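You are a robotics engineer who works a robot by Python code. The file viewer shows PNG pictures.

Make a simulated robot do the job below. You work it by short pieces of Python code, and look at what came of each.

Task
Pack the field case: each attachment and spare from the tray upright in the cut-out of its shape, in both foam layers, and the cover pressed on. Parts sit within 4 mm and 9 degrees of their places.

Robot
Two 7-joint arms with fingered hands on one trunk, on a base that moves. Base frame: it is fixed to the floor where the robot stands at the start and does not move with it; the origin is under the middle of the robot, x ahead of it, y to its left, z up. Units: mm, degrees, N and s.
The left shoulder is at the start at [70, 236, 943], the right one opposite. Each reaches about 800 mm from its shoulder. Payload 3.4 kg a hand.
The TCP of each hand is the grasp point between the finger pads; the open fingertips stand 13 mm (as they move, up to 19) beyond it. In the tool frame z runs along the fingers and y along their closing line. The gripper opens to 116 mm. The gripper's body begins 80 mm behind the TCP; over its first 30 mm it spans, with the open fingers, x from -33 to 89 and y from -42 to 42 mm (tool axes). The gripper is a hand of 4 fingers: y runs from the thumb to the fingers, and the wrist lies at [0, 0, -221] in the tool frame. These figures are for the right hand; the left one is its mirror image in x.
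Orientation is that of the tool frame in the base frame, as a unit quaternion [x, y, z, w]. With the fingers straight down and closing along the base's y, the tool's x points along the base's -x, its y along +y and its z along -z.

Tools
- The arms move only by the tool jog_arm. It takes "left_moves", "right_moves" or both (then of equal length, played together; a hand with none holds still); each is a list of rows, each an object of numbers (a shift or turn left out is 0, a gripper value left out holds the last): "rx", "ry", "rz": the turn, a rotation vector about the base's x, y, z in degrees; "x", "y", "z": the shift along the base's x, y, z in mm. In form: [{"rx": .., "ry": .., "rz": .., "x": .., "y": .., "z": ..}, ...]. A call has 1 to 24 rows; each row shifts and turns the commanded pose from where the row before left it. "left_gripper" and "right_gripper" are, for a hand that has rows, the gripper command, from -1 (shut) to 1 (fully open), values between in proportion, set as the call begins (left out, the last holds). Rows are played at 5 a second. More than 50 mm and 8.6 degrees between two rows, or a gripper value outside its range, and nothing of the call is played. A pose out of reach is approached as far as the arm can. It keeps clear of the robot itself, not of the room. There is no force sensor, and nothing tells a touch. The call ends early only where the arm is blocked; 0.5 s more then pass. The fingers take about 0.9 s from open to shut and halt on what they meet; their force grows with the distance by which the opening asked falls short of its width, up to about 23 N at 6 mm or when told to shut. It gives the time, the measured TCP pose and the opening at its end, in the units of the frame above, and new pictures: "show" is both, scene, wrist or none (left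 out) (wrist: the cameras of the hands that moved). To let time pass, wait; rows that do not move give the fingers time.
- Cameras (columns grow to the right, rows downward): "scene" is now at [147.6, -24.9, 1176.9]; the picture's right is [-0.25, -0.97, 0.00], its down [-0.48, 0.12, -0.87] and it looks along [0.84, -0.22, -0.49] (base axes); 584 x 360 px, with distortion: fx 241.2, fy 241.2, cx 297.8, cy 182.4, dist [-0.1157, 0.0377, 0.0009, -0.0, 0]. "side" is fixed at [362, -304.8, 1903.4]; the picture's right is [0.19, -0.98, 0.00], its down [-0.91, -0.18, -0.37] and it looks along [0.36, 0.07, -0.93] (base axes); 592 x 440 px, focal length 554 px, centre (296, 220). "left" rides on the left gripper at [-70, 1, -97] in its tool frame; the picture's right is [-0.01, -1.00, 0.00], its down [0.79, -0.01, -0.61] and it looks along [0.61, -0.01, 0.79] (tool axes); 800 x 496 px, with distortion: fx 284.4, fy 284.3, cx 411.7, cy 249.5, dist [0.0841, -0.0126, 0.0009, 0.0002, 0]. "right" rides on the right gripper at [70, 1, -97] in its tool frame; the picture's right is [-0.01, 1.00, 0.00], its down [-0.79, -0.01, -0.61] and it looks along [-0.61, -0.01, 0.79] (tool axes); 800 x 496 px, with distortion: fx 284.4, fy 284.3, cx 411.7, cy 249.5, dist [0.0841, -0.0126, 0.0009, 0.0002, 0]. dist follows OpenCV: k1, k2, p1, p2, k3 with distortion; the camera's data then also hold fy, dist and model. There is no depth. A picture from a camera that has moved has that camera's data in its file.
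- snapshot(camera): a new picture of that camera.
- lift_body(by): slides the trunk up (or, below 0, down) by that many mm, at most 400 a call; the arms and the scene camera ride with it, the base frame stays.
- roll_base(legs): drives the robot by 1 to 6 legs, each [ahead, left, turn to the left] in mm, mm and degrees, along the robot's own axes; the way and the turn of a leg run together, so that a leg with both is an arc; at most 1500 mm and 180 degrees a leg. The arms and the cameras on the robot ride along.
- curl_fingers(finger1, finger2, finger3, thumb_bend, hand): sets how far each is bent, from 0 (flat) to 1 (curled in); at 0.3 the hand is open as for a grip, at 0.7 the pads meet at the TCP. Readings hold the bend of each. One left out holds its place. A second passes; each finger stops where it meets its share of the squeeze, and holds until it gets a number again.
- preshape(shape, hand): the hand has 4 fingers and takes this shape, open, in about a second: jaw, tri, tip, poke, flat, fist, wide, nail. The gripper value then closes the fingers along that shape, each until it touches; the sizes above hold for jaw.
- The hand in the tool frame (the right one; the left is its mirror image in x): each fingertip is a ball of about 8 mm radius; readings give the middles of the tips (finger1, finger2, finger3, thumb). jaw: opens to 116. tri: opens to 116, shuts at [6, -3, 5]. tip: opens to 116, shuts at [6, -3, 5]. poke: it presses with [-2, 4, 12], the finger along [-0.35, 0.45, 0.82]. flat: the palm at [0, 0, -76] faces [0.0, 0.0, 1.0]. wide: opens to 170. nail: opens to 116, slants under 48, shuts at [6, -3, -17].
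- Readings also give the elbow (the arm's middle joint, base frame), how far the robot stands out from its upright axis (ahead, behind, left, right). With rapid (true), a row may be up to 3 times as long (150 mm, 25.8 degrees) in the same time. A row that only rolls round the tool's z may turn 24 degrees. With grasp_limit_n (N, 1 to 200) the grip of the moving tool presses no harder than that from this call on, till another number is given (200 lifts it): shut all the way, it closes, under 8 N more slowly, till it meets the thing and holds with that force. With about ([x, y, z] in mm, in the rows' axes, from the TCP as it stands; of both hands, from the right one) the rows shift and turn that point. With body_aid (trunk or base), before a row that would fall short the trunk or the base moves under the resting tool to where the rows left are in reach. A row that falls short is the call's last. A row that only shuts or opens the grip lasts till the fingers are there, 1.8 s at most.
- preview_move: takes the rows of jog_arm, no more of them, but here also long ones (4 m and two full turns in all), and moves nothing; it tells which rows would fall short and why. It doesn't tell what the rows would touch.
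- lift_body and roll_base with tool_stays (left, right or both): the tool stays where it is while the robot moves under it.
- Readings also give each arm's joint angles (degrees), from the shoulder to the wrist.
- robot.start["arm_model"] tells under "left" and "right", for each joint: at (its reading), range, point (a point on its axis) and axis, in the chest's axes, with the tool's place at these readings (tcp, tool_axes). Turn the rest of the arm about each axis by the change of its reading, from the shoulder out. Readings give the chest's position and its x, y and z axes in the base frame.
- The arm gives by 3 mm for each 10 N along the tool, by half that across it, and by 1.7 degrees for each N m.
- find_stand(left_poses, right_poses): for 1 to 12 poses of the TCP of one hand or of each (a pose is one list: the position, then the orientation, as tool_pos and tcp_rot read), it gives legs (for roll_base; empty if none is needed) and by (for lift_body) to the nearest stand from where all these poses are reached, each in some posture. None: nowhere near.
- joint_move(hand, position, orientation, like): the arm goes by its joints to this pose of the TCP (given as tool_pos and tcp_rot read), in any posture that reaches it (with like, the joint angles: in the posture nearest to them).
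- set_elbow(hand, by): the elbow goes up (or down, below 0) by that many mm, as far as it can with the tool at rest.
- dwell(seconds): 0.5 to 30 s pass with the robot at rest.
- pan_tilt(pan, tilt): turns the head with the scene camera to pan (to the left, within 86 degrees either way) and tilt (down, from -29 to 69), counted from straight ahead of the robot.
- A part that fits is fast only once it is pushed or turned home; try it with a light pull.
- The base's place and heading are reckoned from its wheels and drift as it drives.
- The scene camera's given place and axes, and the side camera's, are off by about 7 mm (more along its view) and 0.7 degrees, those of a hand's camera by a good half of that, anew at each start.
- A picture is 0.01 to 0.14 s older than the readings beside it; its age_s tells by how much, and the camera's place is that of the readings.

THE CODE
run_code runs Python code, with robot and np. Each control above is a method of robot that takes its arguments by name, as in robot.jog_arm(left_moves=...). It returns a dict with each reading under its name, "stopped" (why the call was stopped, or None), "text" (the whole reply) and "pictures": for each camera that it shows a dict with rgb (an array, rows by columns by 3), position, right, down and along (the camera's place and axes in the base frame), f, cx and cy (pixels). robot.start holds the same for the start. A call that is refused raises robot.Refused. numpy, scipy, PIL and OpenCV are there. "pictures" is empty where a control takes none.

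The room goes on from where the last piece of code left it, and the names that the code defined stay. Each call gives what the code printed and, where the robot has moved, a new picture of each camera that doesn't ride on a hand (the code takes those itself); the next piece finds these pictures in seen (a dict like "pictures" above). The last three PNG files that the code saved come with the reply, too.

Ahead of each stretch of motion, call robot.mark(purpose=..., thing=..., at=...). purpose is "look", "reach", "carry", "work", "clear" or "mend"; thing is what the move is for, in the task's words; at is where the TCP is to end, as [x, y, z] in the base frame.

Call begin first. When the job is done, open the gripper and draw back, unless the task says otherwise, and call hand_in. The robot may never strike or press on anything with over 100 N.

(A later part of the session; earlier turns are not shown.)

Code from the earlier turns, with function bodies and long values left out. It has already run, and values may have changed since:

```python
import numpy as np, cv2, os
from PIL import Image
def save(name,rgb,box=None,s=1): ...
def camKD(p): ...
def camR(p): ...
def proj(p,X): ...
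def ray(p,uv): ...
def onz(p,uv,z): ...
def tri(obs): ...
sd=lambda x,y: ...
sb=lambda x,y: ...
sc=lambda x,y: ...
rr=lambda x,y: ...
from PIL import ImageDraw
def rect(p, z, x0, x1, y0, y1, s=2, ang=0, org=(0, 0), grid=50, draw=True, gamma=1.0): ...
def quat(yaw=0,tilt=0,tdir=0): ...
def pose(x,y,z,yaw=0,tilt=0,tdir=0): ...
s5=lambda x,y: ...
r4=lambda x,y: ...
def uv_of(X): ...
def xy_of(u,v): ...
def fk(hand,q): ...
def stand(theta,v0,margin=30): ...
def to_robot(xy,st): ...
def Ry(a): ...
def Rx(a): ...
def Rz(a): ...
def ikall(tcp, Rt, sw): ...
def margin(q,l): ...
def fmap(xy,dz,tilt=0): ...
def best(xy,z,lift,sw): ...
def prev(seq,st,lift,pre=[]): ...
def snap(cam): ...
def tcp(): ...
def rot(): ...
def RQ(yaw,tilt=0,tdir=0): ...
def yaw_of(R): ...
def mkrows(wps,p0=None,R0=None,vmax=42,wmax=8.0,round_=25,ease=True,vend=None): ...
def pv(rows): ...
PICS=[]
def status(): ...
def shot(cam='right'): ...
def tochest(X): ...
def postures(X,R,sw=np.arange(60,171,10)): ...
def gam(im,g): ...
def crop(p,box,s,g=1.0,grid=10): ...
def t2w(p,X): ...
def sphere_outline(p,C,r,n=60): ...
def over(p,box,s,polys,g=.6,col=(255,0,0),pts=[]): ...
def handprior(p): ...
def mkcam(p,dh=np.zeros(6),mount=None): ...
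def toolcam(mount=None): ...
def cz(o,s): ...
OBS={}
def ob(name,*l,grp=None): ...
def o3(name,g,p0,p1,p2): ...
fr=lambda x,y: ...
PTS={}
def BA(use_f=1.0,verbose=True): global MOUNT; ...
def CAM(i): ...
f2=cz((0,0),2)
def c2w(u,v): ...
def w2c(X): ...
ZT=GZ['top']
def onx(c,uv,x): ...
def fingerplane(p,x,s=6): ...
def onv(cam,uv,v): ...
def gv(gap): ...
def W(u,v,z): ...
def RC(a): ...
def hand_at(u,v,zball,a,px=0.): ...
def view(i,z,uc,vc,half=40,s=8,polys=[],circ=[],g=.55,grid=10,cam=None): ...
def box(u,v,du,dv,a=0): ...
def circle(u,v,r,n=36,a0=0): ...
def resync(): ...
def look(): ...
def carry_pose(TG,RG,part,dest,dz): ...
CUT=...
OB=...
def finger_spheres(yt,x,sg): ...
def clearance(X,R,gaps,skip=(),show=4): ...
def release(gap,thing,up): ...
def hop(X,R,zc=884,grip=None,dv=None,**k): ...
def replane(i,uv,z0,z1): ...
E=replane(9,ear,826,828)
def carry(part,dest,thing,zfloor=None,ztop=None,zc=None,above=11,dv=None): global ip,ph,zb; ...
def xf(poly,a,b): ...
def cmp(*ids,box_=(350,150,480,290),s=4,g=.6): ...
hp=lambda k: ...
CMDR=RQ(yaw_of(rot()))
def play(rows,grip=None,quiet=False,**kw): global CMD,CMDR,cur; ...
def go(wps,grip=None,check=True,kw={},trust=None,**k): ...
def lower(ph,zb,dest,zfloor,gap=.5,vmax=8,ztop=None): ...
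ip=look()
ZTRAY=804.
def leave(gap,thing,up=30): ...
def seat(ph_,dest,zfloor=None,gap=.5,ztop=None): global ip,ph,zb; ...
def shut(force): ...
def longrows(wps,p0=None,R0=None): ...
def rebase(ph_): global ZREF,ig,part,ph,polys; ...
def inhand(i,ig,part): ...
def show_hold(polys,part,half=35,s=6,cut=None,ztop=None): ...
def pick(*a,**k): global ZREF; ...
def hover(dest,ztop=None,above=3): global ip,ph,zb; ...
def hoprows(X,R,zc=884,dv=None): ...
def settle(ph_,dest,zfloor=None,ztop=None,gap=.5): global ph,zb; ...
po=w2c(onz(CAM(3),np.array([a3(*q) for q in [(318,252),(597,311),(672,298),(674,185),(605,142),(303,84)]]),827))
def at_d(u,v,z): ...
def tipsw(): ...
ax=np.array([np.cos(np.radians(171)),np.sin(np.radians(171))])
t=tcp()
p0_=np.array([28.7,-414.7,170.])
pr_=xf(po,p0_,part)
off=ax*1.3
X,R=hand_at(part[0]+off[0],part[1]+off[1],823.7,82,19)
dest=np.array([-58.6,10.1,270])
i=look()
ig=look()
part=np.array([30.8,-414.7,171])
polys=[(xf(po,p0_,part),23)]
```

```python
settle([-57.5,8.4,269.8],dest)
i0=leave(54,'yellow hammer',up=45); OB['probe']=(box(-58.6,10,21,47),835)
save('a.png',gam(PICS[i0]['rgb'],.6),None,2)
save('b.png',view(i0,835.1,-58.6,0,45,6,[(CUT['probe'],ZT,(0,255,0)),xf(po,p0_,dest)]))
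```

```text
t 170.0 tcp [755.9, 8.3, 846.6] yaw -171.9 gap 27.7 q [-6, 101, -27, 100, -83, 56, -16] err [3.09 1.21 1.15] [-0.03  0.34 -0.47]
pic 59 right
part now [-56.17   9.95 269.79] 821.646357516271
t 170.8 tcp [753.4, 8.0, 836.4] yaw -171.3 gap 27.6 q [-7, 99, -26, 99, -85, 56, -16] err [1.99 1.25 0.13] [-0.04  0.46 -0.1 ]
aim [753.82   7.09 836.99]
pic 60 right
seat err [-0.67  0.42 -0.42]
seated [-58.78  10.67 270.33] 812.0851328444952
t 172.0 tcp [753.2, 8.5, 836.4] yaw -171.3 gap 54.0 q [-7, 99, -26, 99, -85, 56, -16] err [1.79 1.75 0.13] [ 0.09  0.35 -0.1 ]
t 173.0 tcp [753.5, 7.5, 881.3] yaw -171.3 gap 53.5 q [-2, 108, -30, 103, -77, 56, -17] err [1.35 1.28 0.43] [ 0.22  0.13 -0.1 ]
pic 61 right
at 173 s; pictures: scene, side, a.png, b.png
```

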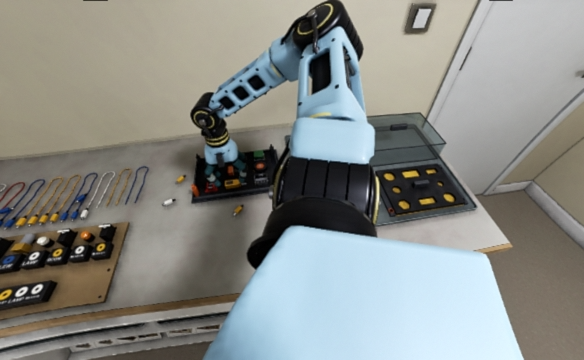

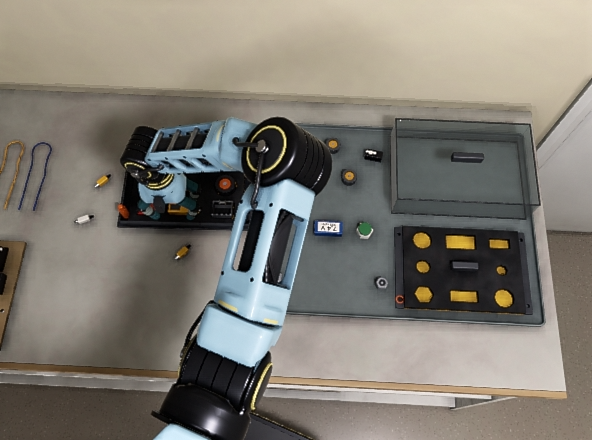

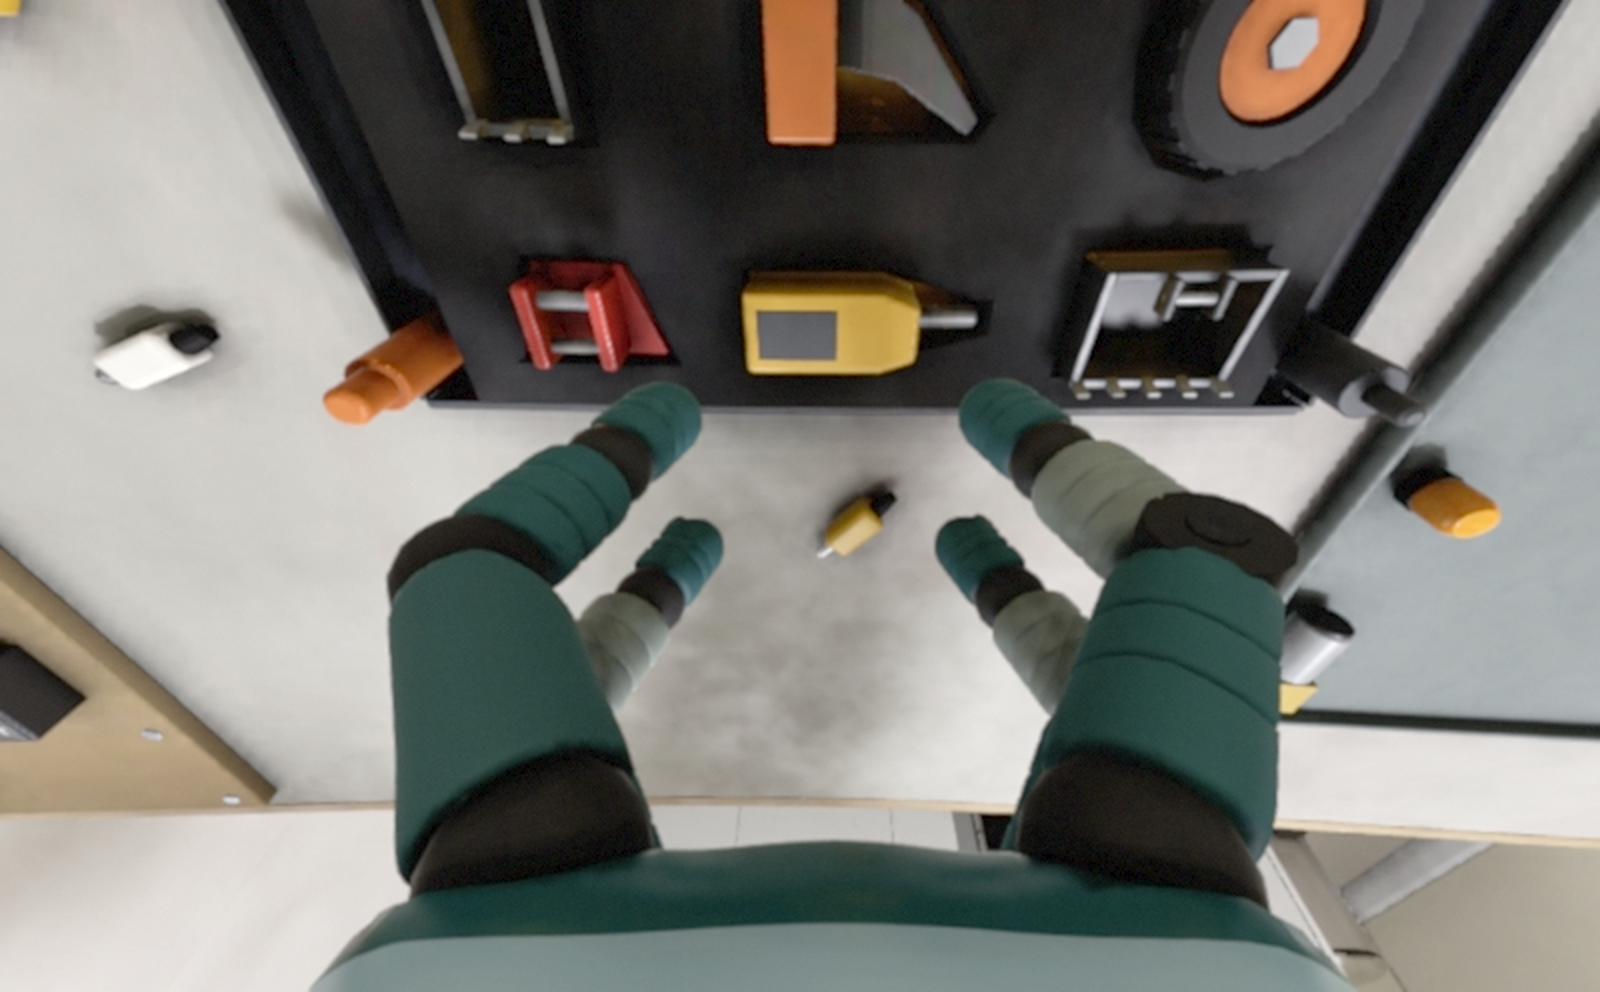

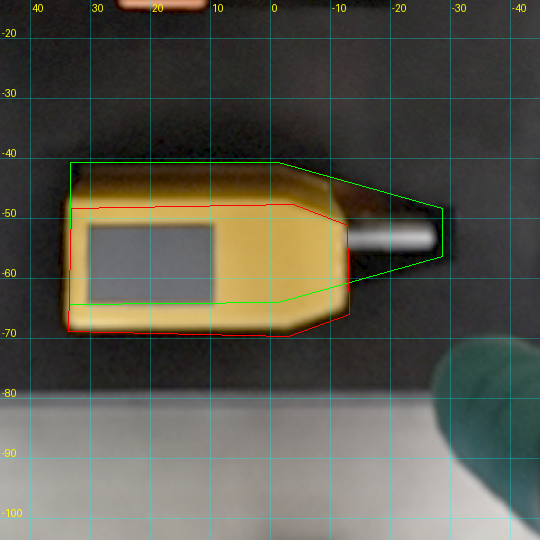

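```python
mod=[(box(-59,-78.8,32,41),835),(xf(E,np.array([-218.5,-303.3,13.4]),np.array([-58.1,81.2,0])),836),(box(-.3,81.2,32,21),835),(box(-.3,17.8,28,14),836.4),(circle(-.5,-79,12),832.6),(xf(po,p0_,dest),835)]
save('a.png',view(61,835,-35,0,(60,150),5,[(q,z,(0,255,0)) for q,z in mod],grid=20))
save('b.png',np.vstack([crop(PICS[5],(170,0,670,80),3,.7),crop(PICS[3],(400,20,800,95),3.75,.7)]))
save('c.png',np.hstack([crop(PICS[27],(620,100,800,350),4,.7),crop(PICS[4],(0,0,340,250),4,.6)]))
```

```text
at 173 s; pictures: a.png, b.png
```

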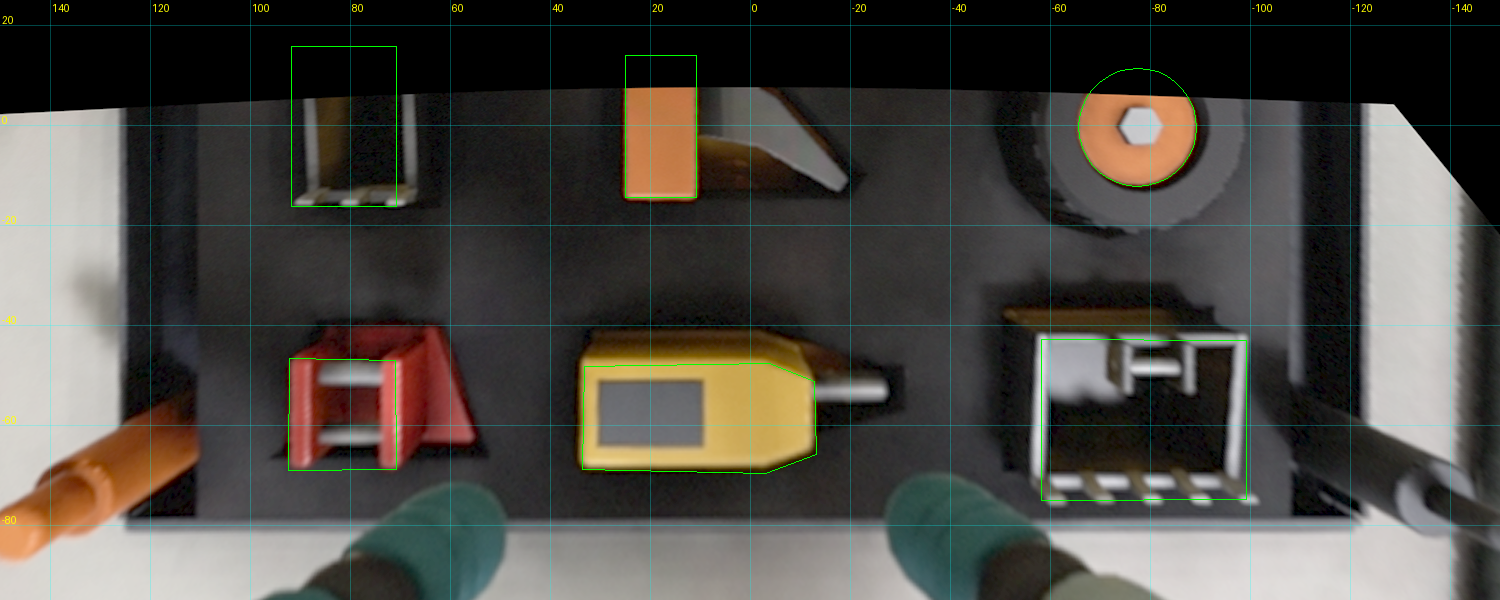

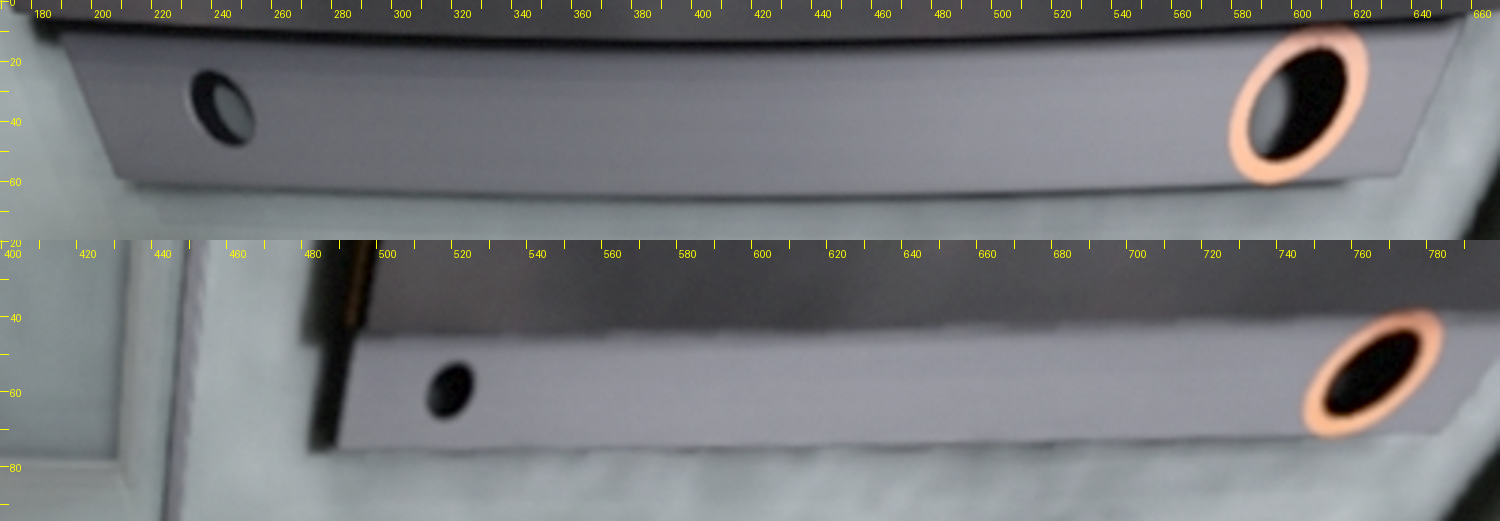

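```python
sbx=box(-.3,79.3,32,22)
save('a.png',np.hstack([view(k,834.5,0,80,30,6,[(sbx,834.5,(0,255,0)),(CUT['small'],ZT,(255,0,0))],g=.45) for k in (26,37,49,61)]))
save('c.png',np.hstack([crop(PICS[27],(620,100,800,350),4,.7),crop(PICS[4],(0,0,340,250),4,.6)]))
```

```text
at 173 s; pictures: a.png
```

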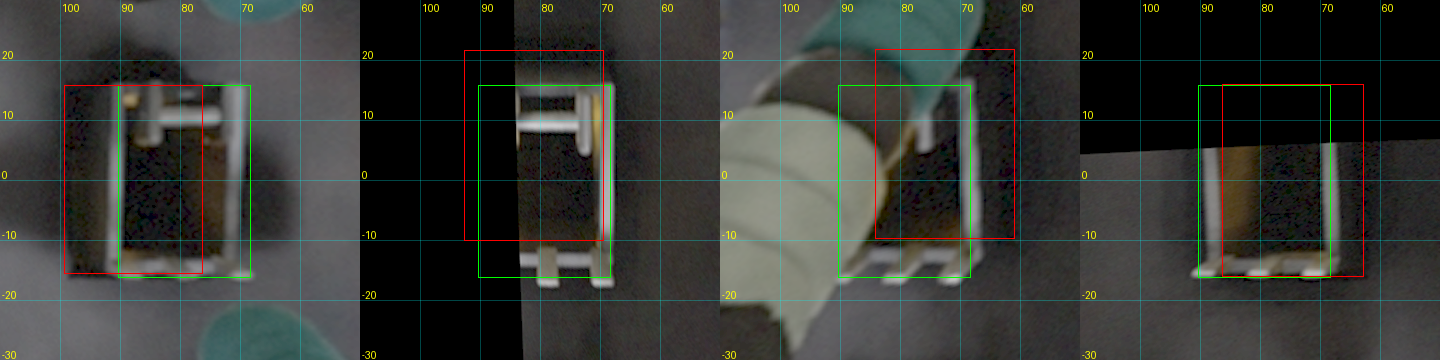

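```python
h5=cz((170,0),3); h3=cz((400,20),3.75)
HF,e=tri([(CAM(5),h5(223,108)),(CAM(3),h3(450,150)),(CAM(27),f2(1336,333))]); print(w2c(HF),HF[2],e)
HN,e=tri([(CAM(5),h5(1298,104)),(CAM(3),h3(1373,133)),(CAM(27),f2(1394,632))]); print(w2c(HN),HN[2],e,np.linalg.norm(HF-HN))
zh=(HF[2]+HN[2])/2
save('a.png',np.hstack([view(5,zh,*w2c(HF),12,14,[circle(*w2c(HF),3.5)],grid=5),view(5,zh,*w2c(HN),12,14,[circle(*w2c(HN),5.5)],grid=5),view(1,856.4,-69.4,-127.4,12,14,[circle(-69.4,-127.4,2.5)],grid=5),view(61,856.4,-69.6,127.3,12,14,[circle(-69.6,127.3,4.5)],grid=5)]))
save('b.png',np.hstack([crop(PICS[61],(640,130,730,230),7,.5),crop(PICS[61],(150,140,250,240),7,.7)]))
save('c.png',crop(PICS[4],(0,0,340,250),4,.6))
```

```text
[ -99.55 -451.99] 811.9386842195871 [array([-1.8, -1.7]), array([ 0.4, -0.6]), array([-2.1,  1.1])]
[-238.37 -448.85] 813.6077247062217 [array([-0.2, -1. ]), array([-0. , -0.4]), array([-0.6,  0.6])] 138.86689643027847
at 173 s; pictures: a.png, b.png, c.png
```

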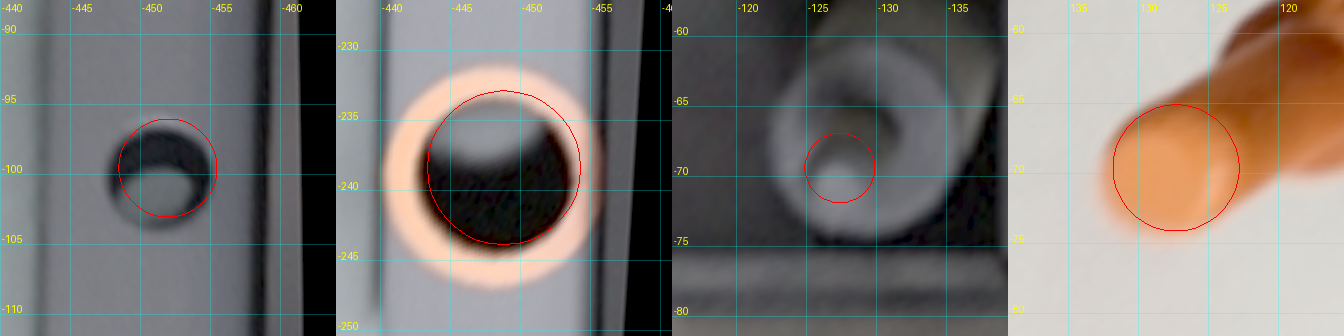

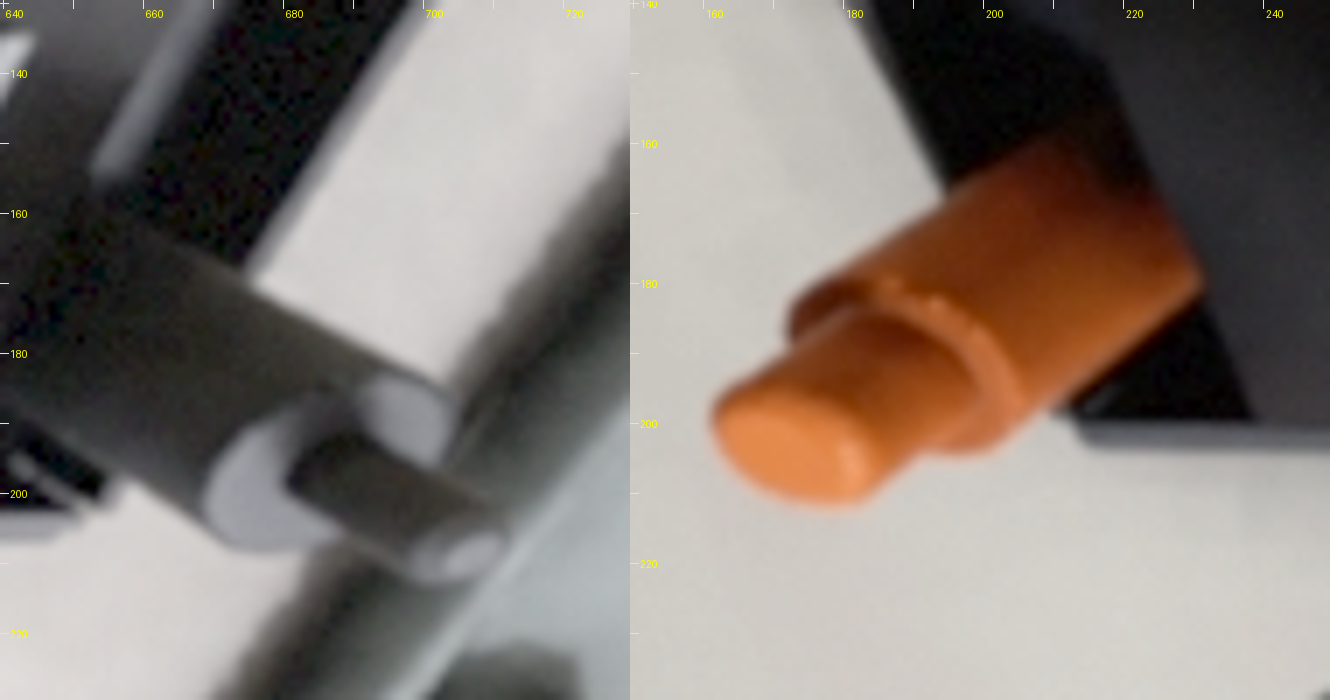

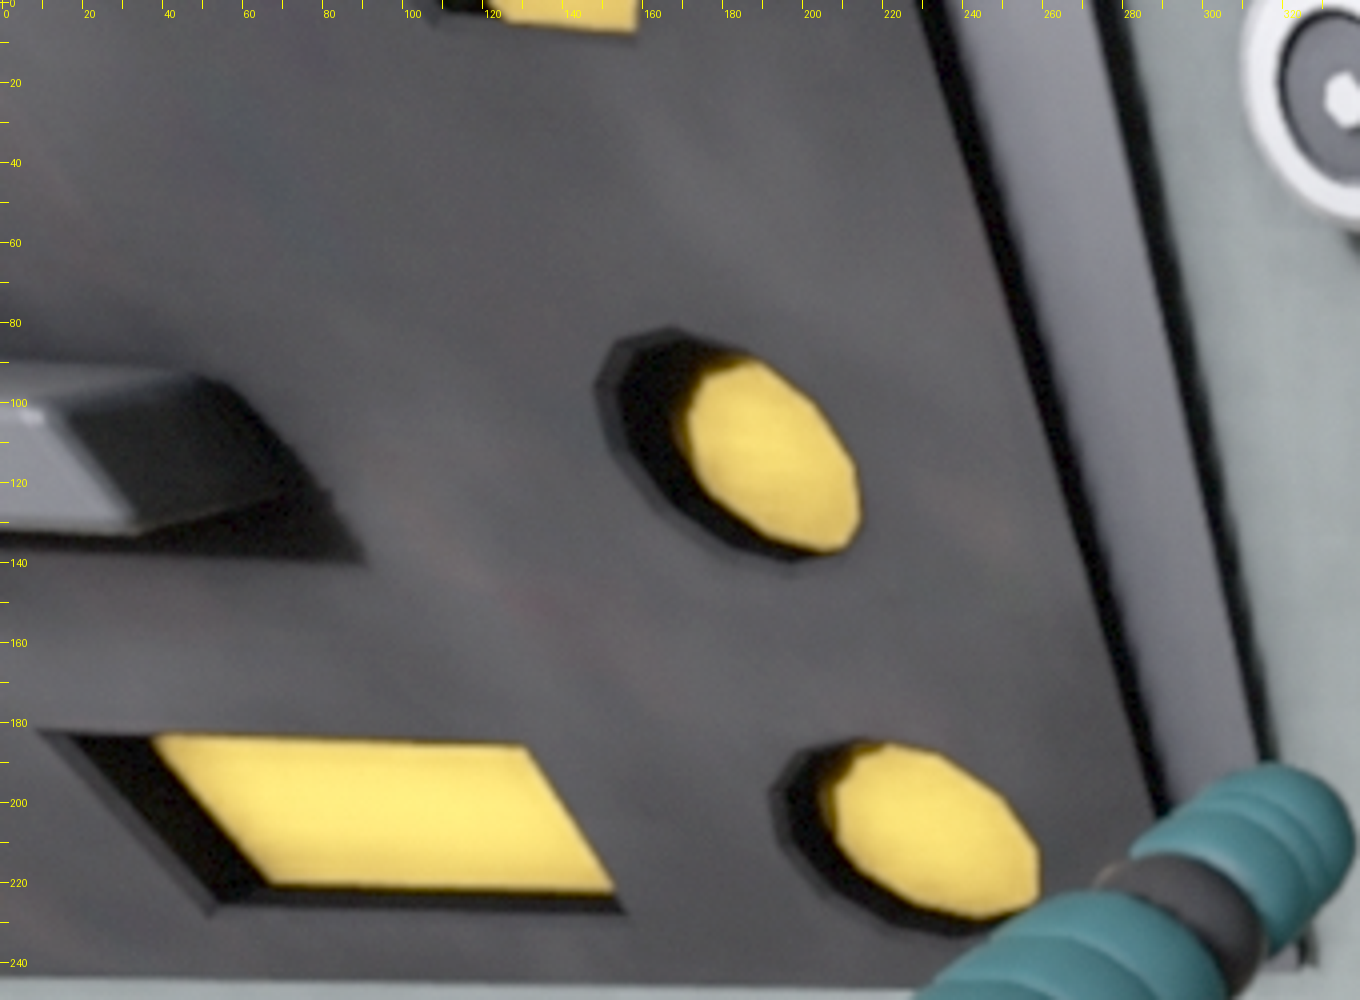

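```python
hf,hn=w2c(HF),w2c(HN); aU=np.degrees(np.arctan2(*(hf-hn)[::-1])); cU=(hf+hn)/2+Rz(aU)[:2,:2]@[0,-127.4]; print(cU,aU,c2w(*cU))
for a in (90,270):
    X,R=hand_at(cU[0],cU[1],868,a+aU); Xd,Rd_=hand_at(0,0,875,a)
    print(a,pv(longrows([(np.r_[tcp()[:2],892],rot()),(np.r_[X[:2],892],R),(X,R),(X-[0,0,35],R),(X+[0,0,32],R),(Xd+[0,0,25],Rd_),(Xd,Rd_)])))
    print(postures(X,R,np.array([110.,130,150])))
```

```text
[-171.85 -577.79] -1.2978544292259722 [ 738.86 -588.61]
90 every row is in reach
[[ 110.    -67.71   13.65   93.07   70.99 -113.06   90.58  -25.54]
 [ 130.    -55.34   15.65  105.85   70.99 -130.33   99.94  -31.33]
 [ 150.    -43.51   20.21  118.12   70.99 -149.08  107.07  -39.95]]
270 right hand would fall short: row 4, 5, 6, 7, 8, 9, 10, 11 (row 4: joint 2, 7 at its end (1 is at the shoulder); short by 142.0 mm and 21.0 degrees; another posture of the arm reaches the last pose; with body_aid the robot looks for a place from which the rows are in reach)
[[ 110.    -67.71   13.65   93.07   70.99 -113.06   90.58  154.46]
 [ 130.    -55.34   15.65  105.85   70.99 -130.33   99.94  148.67]
 [ 150.    -43.51   20.21  118.12   70.99 -149.08  107.07  140.05]]
at 173 s; pictures: scene, side
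```

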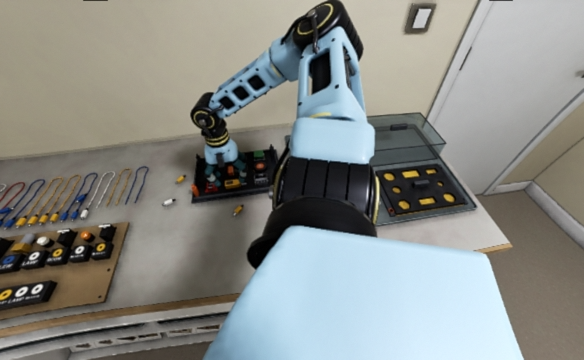

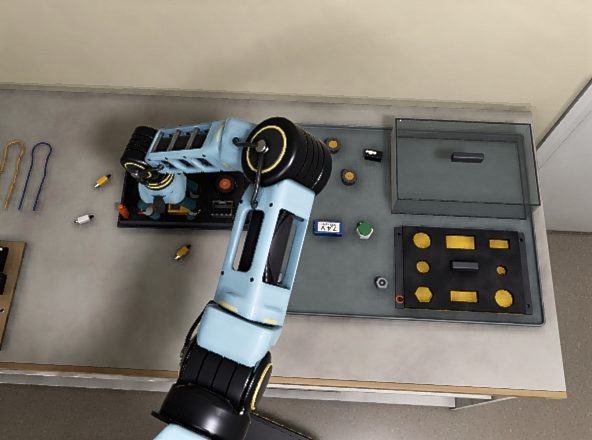

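```python
X,R=hand_at(cU[0],cU[1],878,90+aU)
robot.mark(purpose='reach',thing='handle of the upper foam layer',at=[float(a) for a in X-[0,0,43]])
go([(np.r_[tcp()[:2]+[-10,-60],900],None),(np.r_[X[:2],900],R),(X,R)],round_=20); i=look()
save('a.png',gam(PICS[i]['rgb'],.7),None,2)
```

```text
t 177.4 tcp [739.0, -589.3, 880.2] yaw 96.3 gap 53.5 q [54, 138, -147, 71, -8, 45, -52] err [ 0.76  0.32 -1.7 ] [ 0.17 -0.15 -0.11]
pic 62 right
at 177 s; pictures: scene, side, a.png
```

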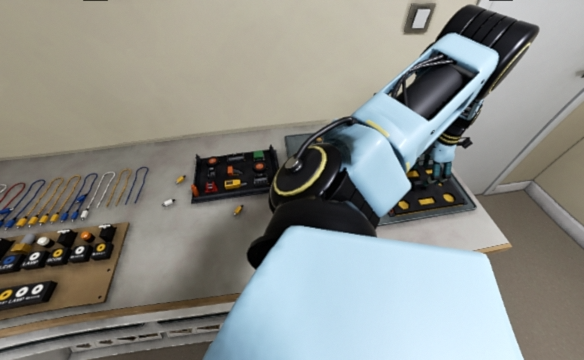

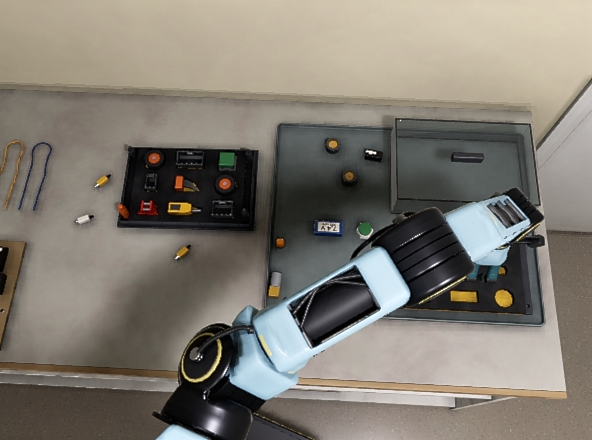

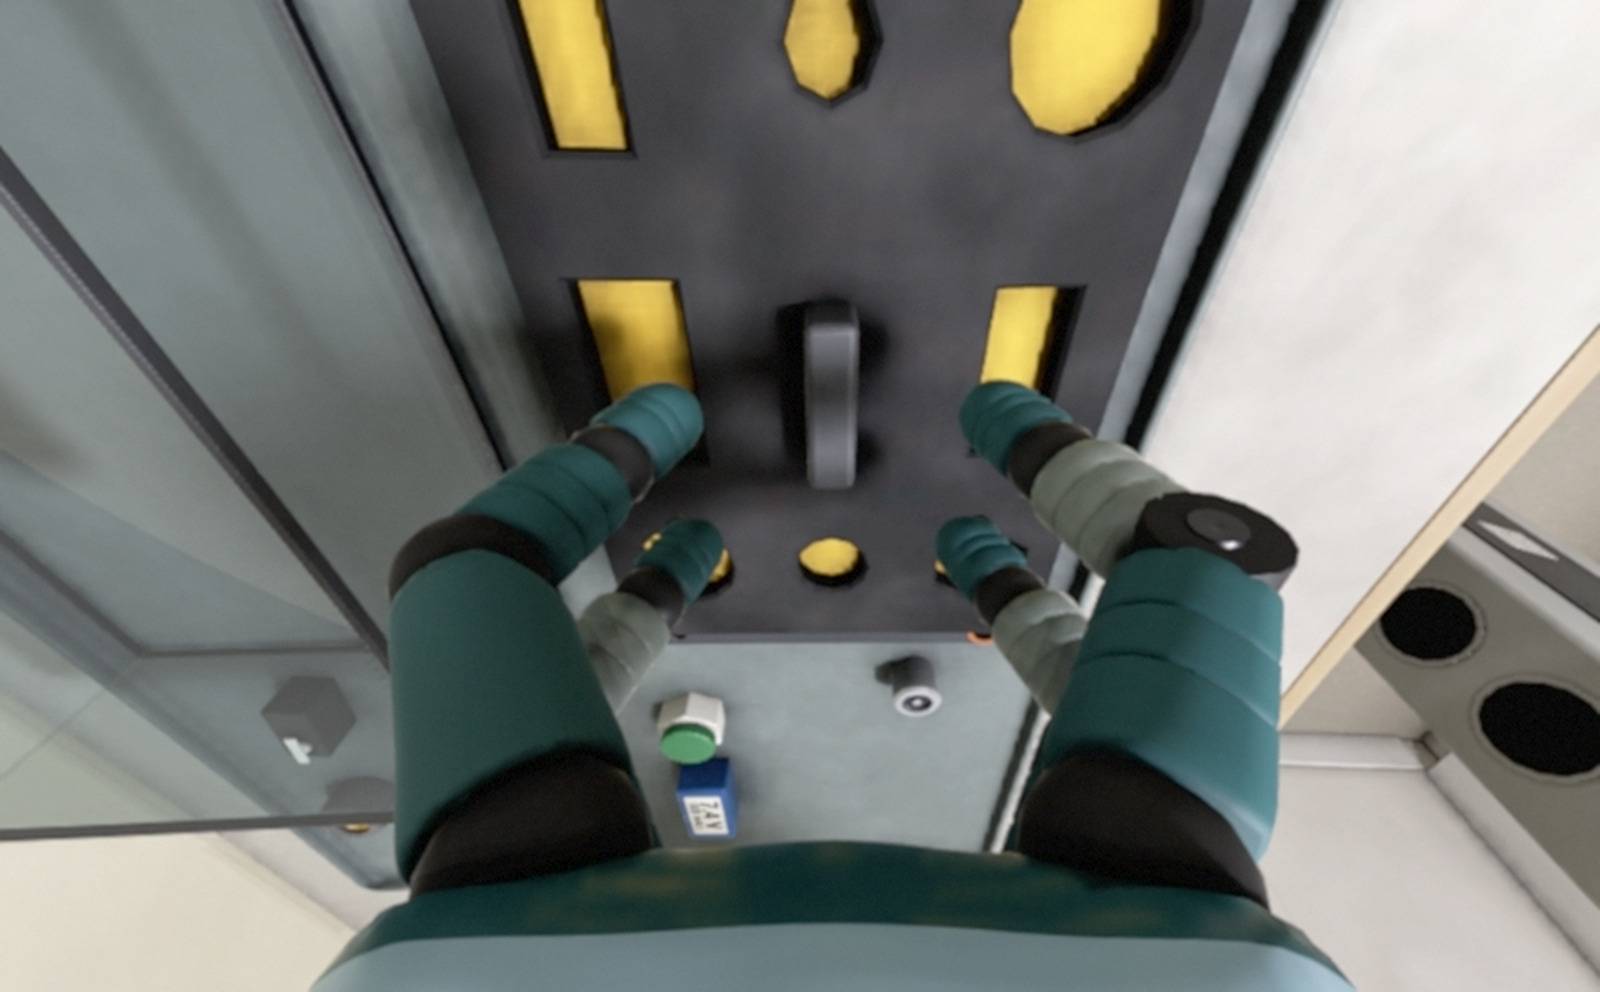

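```python
save('a.png',crop(PICS[62],(240,0,620,250),4,.55))
save('b.png',crop(PICS[62],(300,220,540,430),6,.55))
save('c.png',np.hstack([crop(PICS[27],(620,100,800,350),4,.7),crop(PICS[9],(600,100,800,350),4,.7)]))
```

```text
at 177 s; pictures: a.png, b.png, c.png
```

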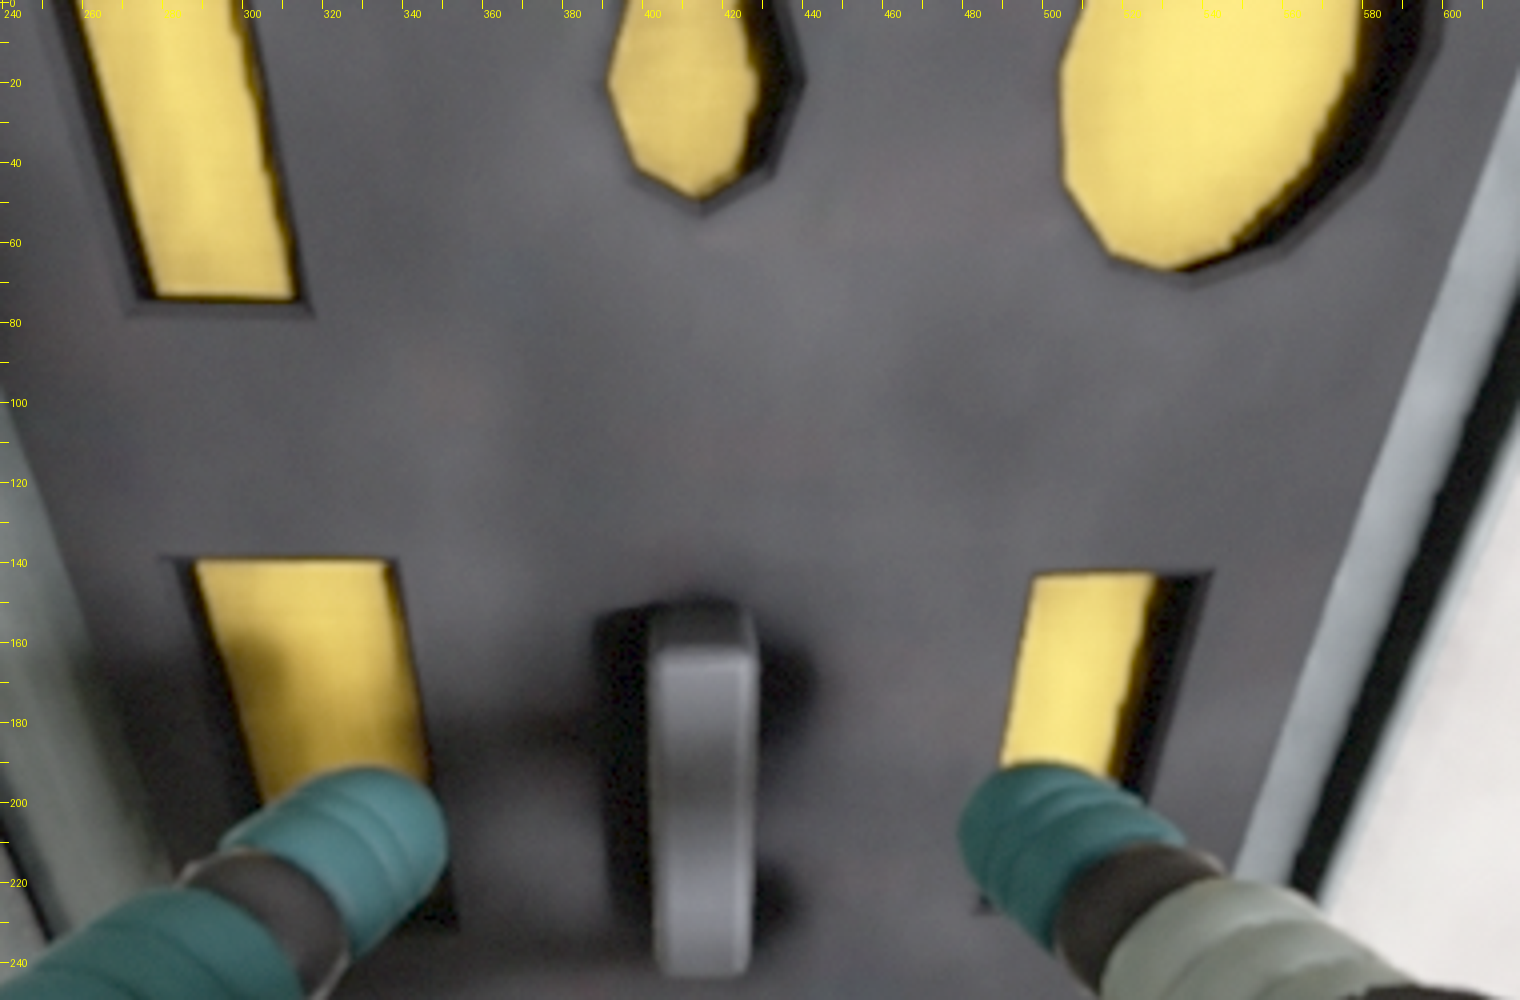

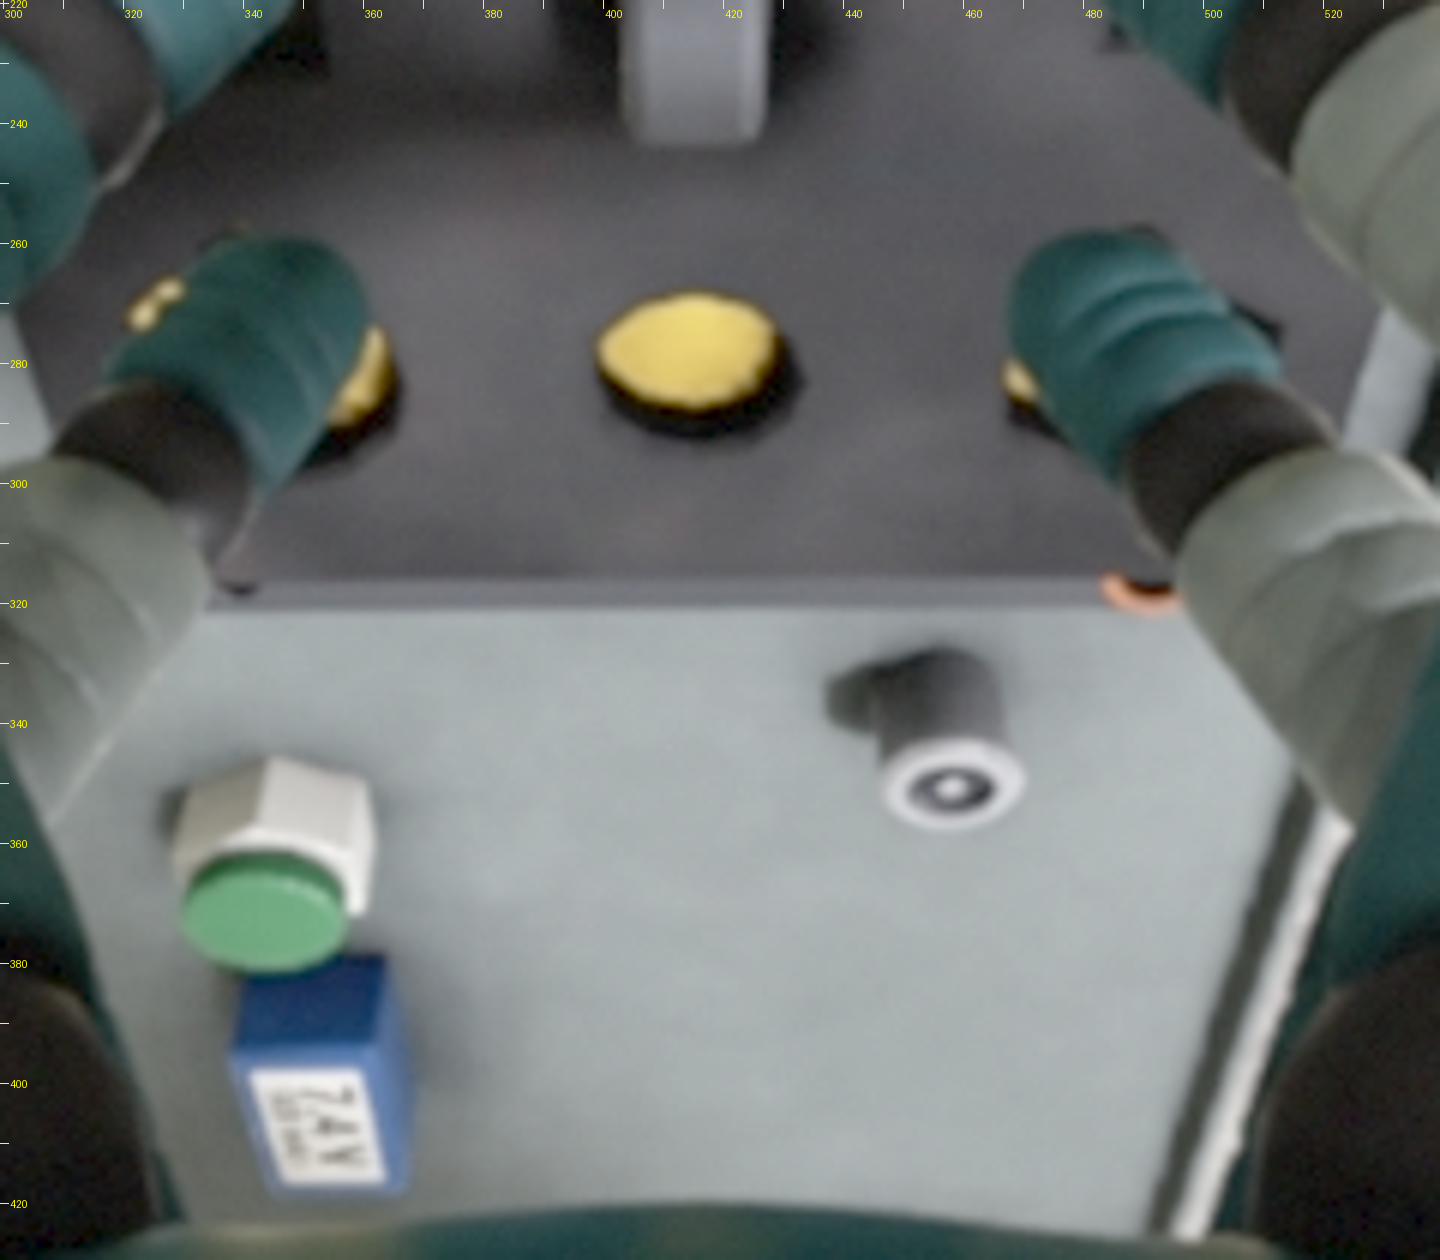

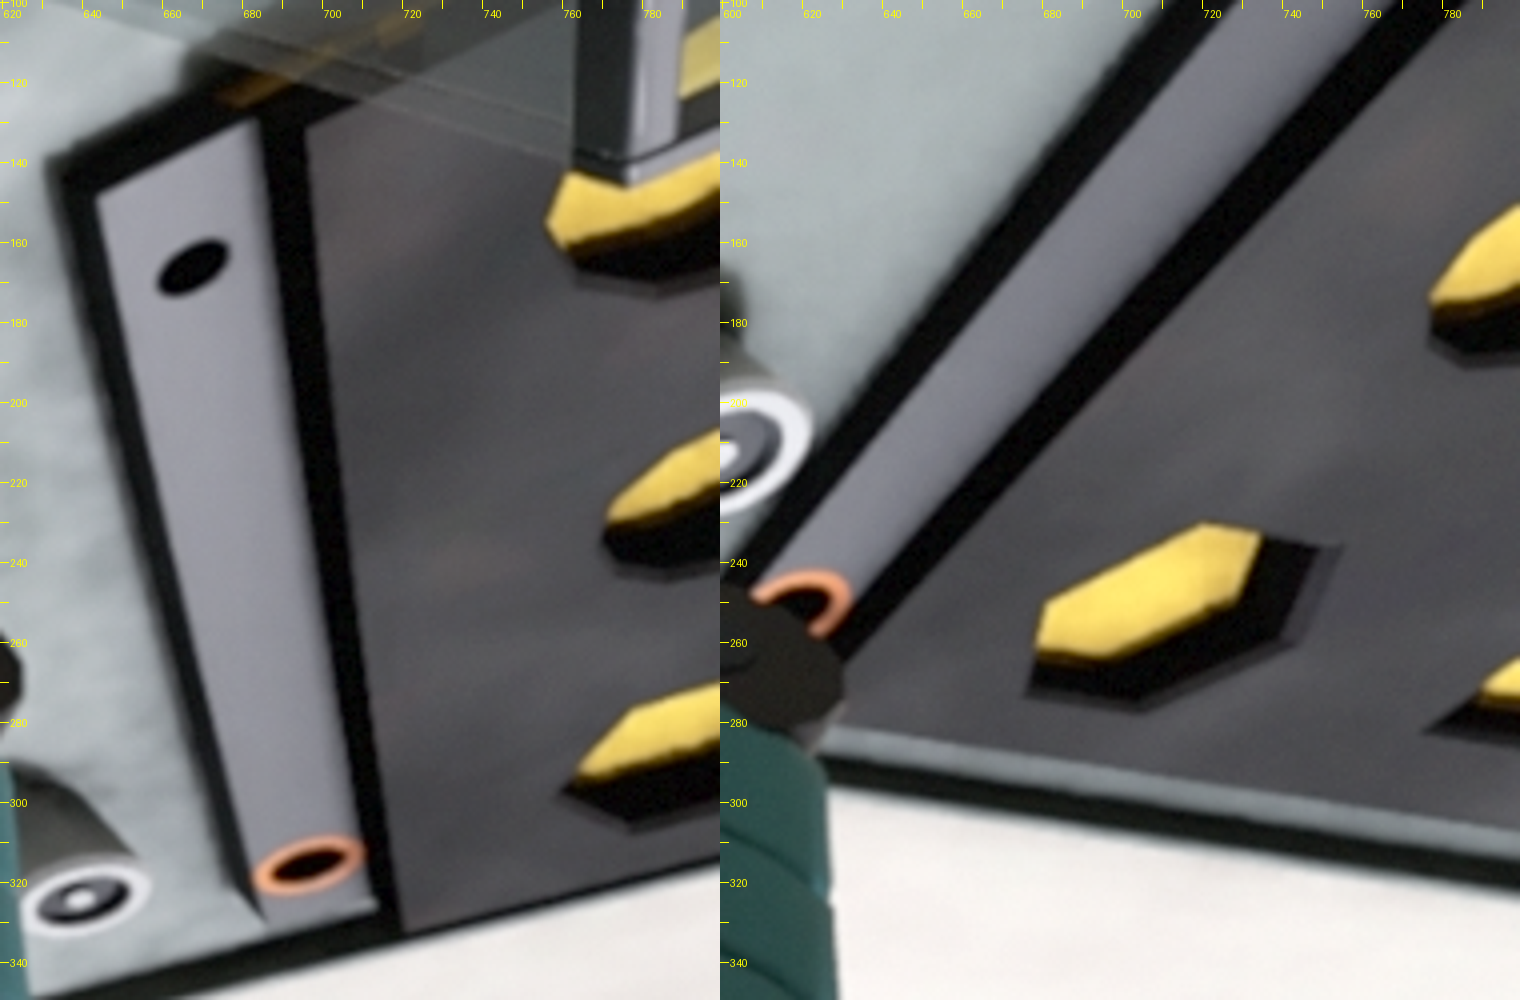

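```python
a62=cz((240,0),4); b62=cz((300,220),6); d4=cz((0,0),4); c27=cz((620,100),4); c9=lambda x,y:cz((600,100),4)(x-720,y)
OBS0=dict(OBS)
for k in ('wb1','tooth','lb1','lb2','hooktip'): OBS.pop(k,None)
ob('uB1',(62,a62(400,557)),(4,d4(36,729)),grp='utop'); ob('uB2',(62,a62(160,556)),(4,d4(211,916)),grp='utop'); ob('uB3',(62,a62(459,932)),(4,d4(526,745)),grp='utop')
ob('uH1',(62,a62(655,975)),(4,d4(135,532)),grp='uhandle')
ob('nut',(62,b62(952,787)),(27,c27(81,899)),(5,np.array([508.7,145.5])),(9,f2(1199,426)))
ob('hexg',(62,b62(265,917)))
for n,q in [('lab1',(248,1070)),('lab2',(362,1069)),('lab3',(388,1181)),('lab4',(283,1183))]: ob(n,(62,b62(*q)))
ob('hF',(5,h5(223,108)),(3,h3(450,150)),(27,c27(193,267)),grp='uframe'); ob('hN',(5,h5(1298,104)),(3,h3(1373,133)),(27,c27(309,865)),grp='uframe')
ob('swB',(27,f2(682,150))); ob('wheelB',(9,f2(741,135)),(5,np.array([410.3,326.3])))
for n,q in [('or1',(880,347)),('or2',(879,394)),('or3',(773,395)),('or4',(766,349))]: ob(n,(27,f2(*q)))
BA()
for n in ('uB1','uB2','uB3','uH1','hF','hN','nut','hexg','pinNL','pinFL','pinFR','pinNR'): print(n,w2c(PTS[n]),PTS[n][2].round(1))
```

```text
mount [ 8.87 -0.62 -5.6   0.04 -0.2   0.07] +- [0.27 0.32 0.53 0.09 0.07 0.07] rad 7.539106718483363
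{'base': np.float64(806.3), 'batt': np.float64(824.3), 'floor': np.float64(811.6), 'gplate': np.float64(808.3), 'gsq': np.float64(827.9), 'hook': np.float64(828.3), 'pin': np.float64(856.0), 'probe': np.float64(826.8), 'sbtop': np.float64(827.9), 'top': np.float64(817.9), 'uframe': np.float64(812.0), 'uhandle': np.float64(839.5), 'utop': np.float64(818.9)}
0 dh [ 0.17 -0.18 -0.33 -0.01 -0.   -0.01] rms 0.21 []
1 dh [ 0.23  0.49  0.63  0.08 -0.02 -0.01] rms 0.21 []
2 dh [-0.06 -0.38 -0.32 -0.08  0.    0.01] rms 0.39 [('g3', [-1.5, -1.0])]
3 dh [-0.9  -0.2   0.18  0.03  0.04  0.04] rms 0.44 []
4 dh [ 0.3   0.18 -1.   -0.   -0.01  0.05] rms 0.33 []
5 dh [ 0.04 -0.21  0.85  0.01 -0.01  0.  ] rms 0.20 []
9 dh [-0.45 -0.17  0.37 -0.01  0.   -0.  ] rms 0.13 []
27 dh [ 0.11  0.71 -0.32  0.02 -0.02 -0.05] rms 0.41 []
62 dh [ 0.32 -0.09 -0.06 -0.04 -0.01 -0.03] rms 0.32 []
finger res [-0.21 -0.26 -0.13 -0.2  -0.2  -0.02 -0.05  0.38 -0.    0.12  0.09 -0.04 -0.06 -0.28 -0.43 -0.32 -0.18 -0.13  0.01  0.07  0.57  0.25  0.3   0.2   0.13  0.02]
uB1 [-131.57 -610.56] 818.9
uB2 [ -99.2  -611.16] 818.9
uB3 [-129.65 -547.67] 818.8
uH1 [-164.98 -553.03] 839.5
hF [ -99.53 -451.73] 812.0
hN [-239.86 -448.45] 812.0
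nut [-208.84 -411.8 ] 823.7
hexg [ -94.17 -380.06] 824.5
pinNL [-69.19 127.55] 856.0
pinFL [ 70.1  127.78] 856.0
pinFR [  69.73 -127.64] 856.0
pinNR [ -69.41 -127.31] 856.0
at 177 s; pictures: none, as the robot has not moved
```

```python
def montage(name,X,ids,half=12,s=8,r=None,g=.5):
    out=[]
    for k in ids:
        c_=CAM(k); uv=proj(c_,X); d=(X-c_['position'])@camR(c_)[2]
        x0,y0=int(uv[0])-half,int(uv[1])-half
        im=Image.fromarray(crop(PICS[k],(x0,y0,x0+2*half,y0+2*half),s,g,grid=0)); dr=ImageDraw.Draw(im)
        t=np.linspace(0,2*np.pi,30); q=proj(c_,X+np.c_[r*np.cos(t),r*np.sin(t),0*t]); dr.line([tuple(a) for a in (q+.5-[x0,y0])*s],fill=(255,0,0))
        dr.text((2,2),f'{name} {k} ({x0},{y0})',fill=(255,255,0)); out.append(np.array(im))
    return out
tiles=[]
for n in ('pinNL','pinFL','pinFR','pinNR'):
    ids=[]
    for k in range(5,62):
        c_=CAM(k); X=PTS[n]; d=(X-c_['position'])@camR(c_)[2]; uv=proj(c_,X); L=np.linalg.norm(X-c_['position'])
        if d>30 and L<260 and d/L>.5 and 20<uv[0]<780 and 14<uv[1]<(200 if not 350<uv[0]<480 else 400): ids.append(k)
    print(n,ids)
    ids=ids[::max(1,len(ids)//4)][:4] if len(ids)>4 else ids
    tiles+=montage(n,PTS[n],ids,half=14,s=8,r=4.5 if n=='pinNL' else 2.5)
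while len(tiles)%6: tiles.append(np.zeros_like(tiles[0]))
save('a.png',np.vstack([np.hstack(tiles[k:k+6]) for k in range(0,len(tiles),6)]))
```

```text
pinNL [21, 24, 25, 26]
pinFL [21, 24, 25, 26, 46, 47, 48, 49]
pinFR [16, 17, 18, 37, 44]
pinNR [7, 8, 43]
at 177 s; pictures: a.png
```

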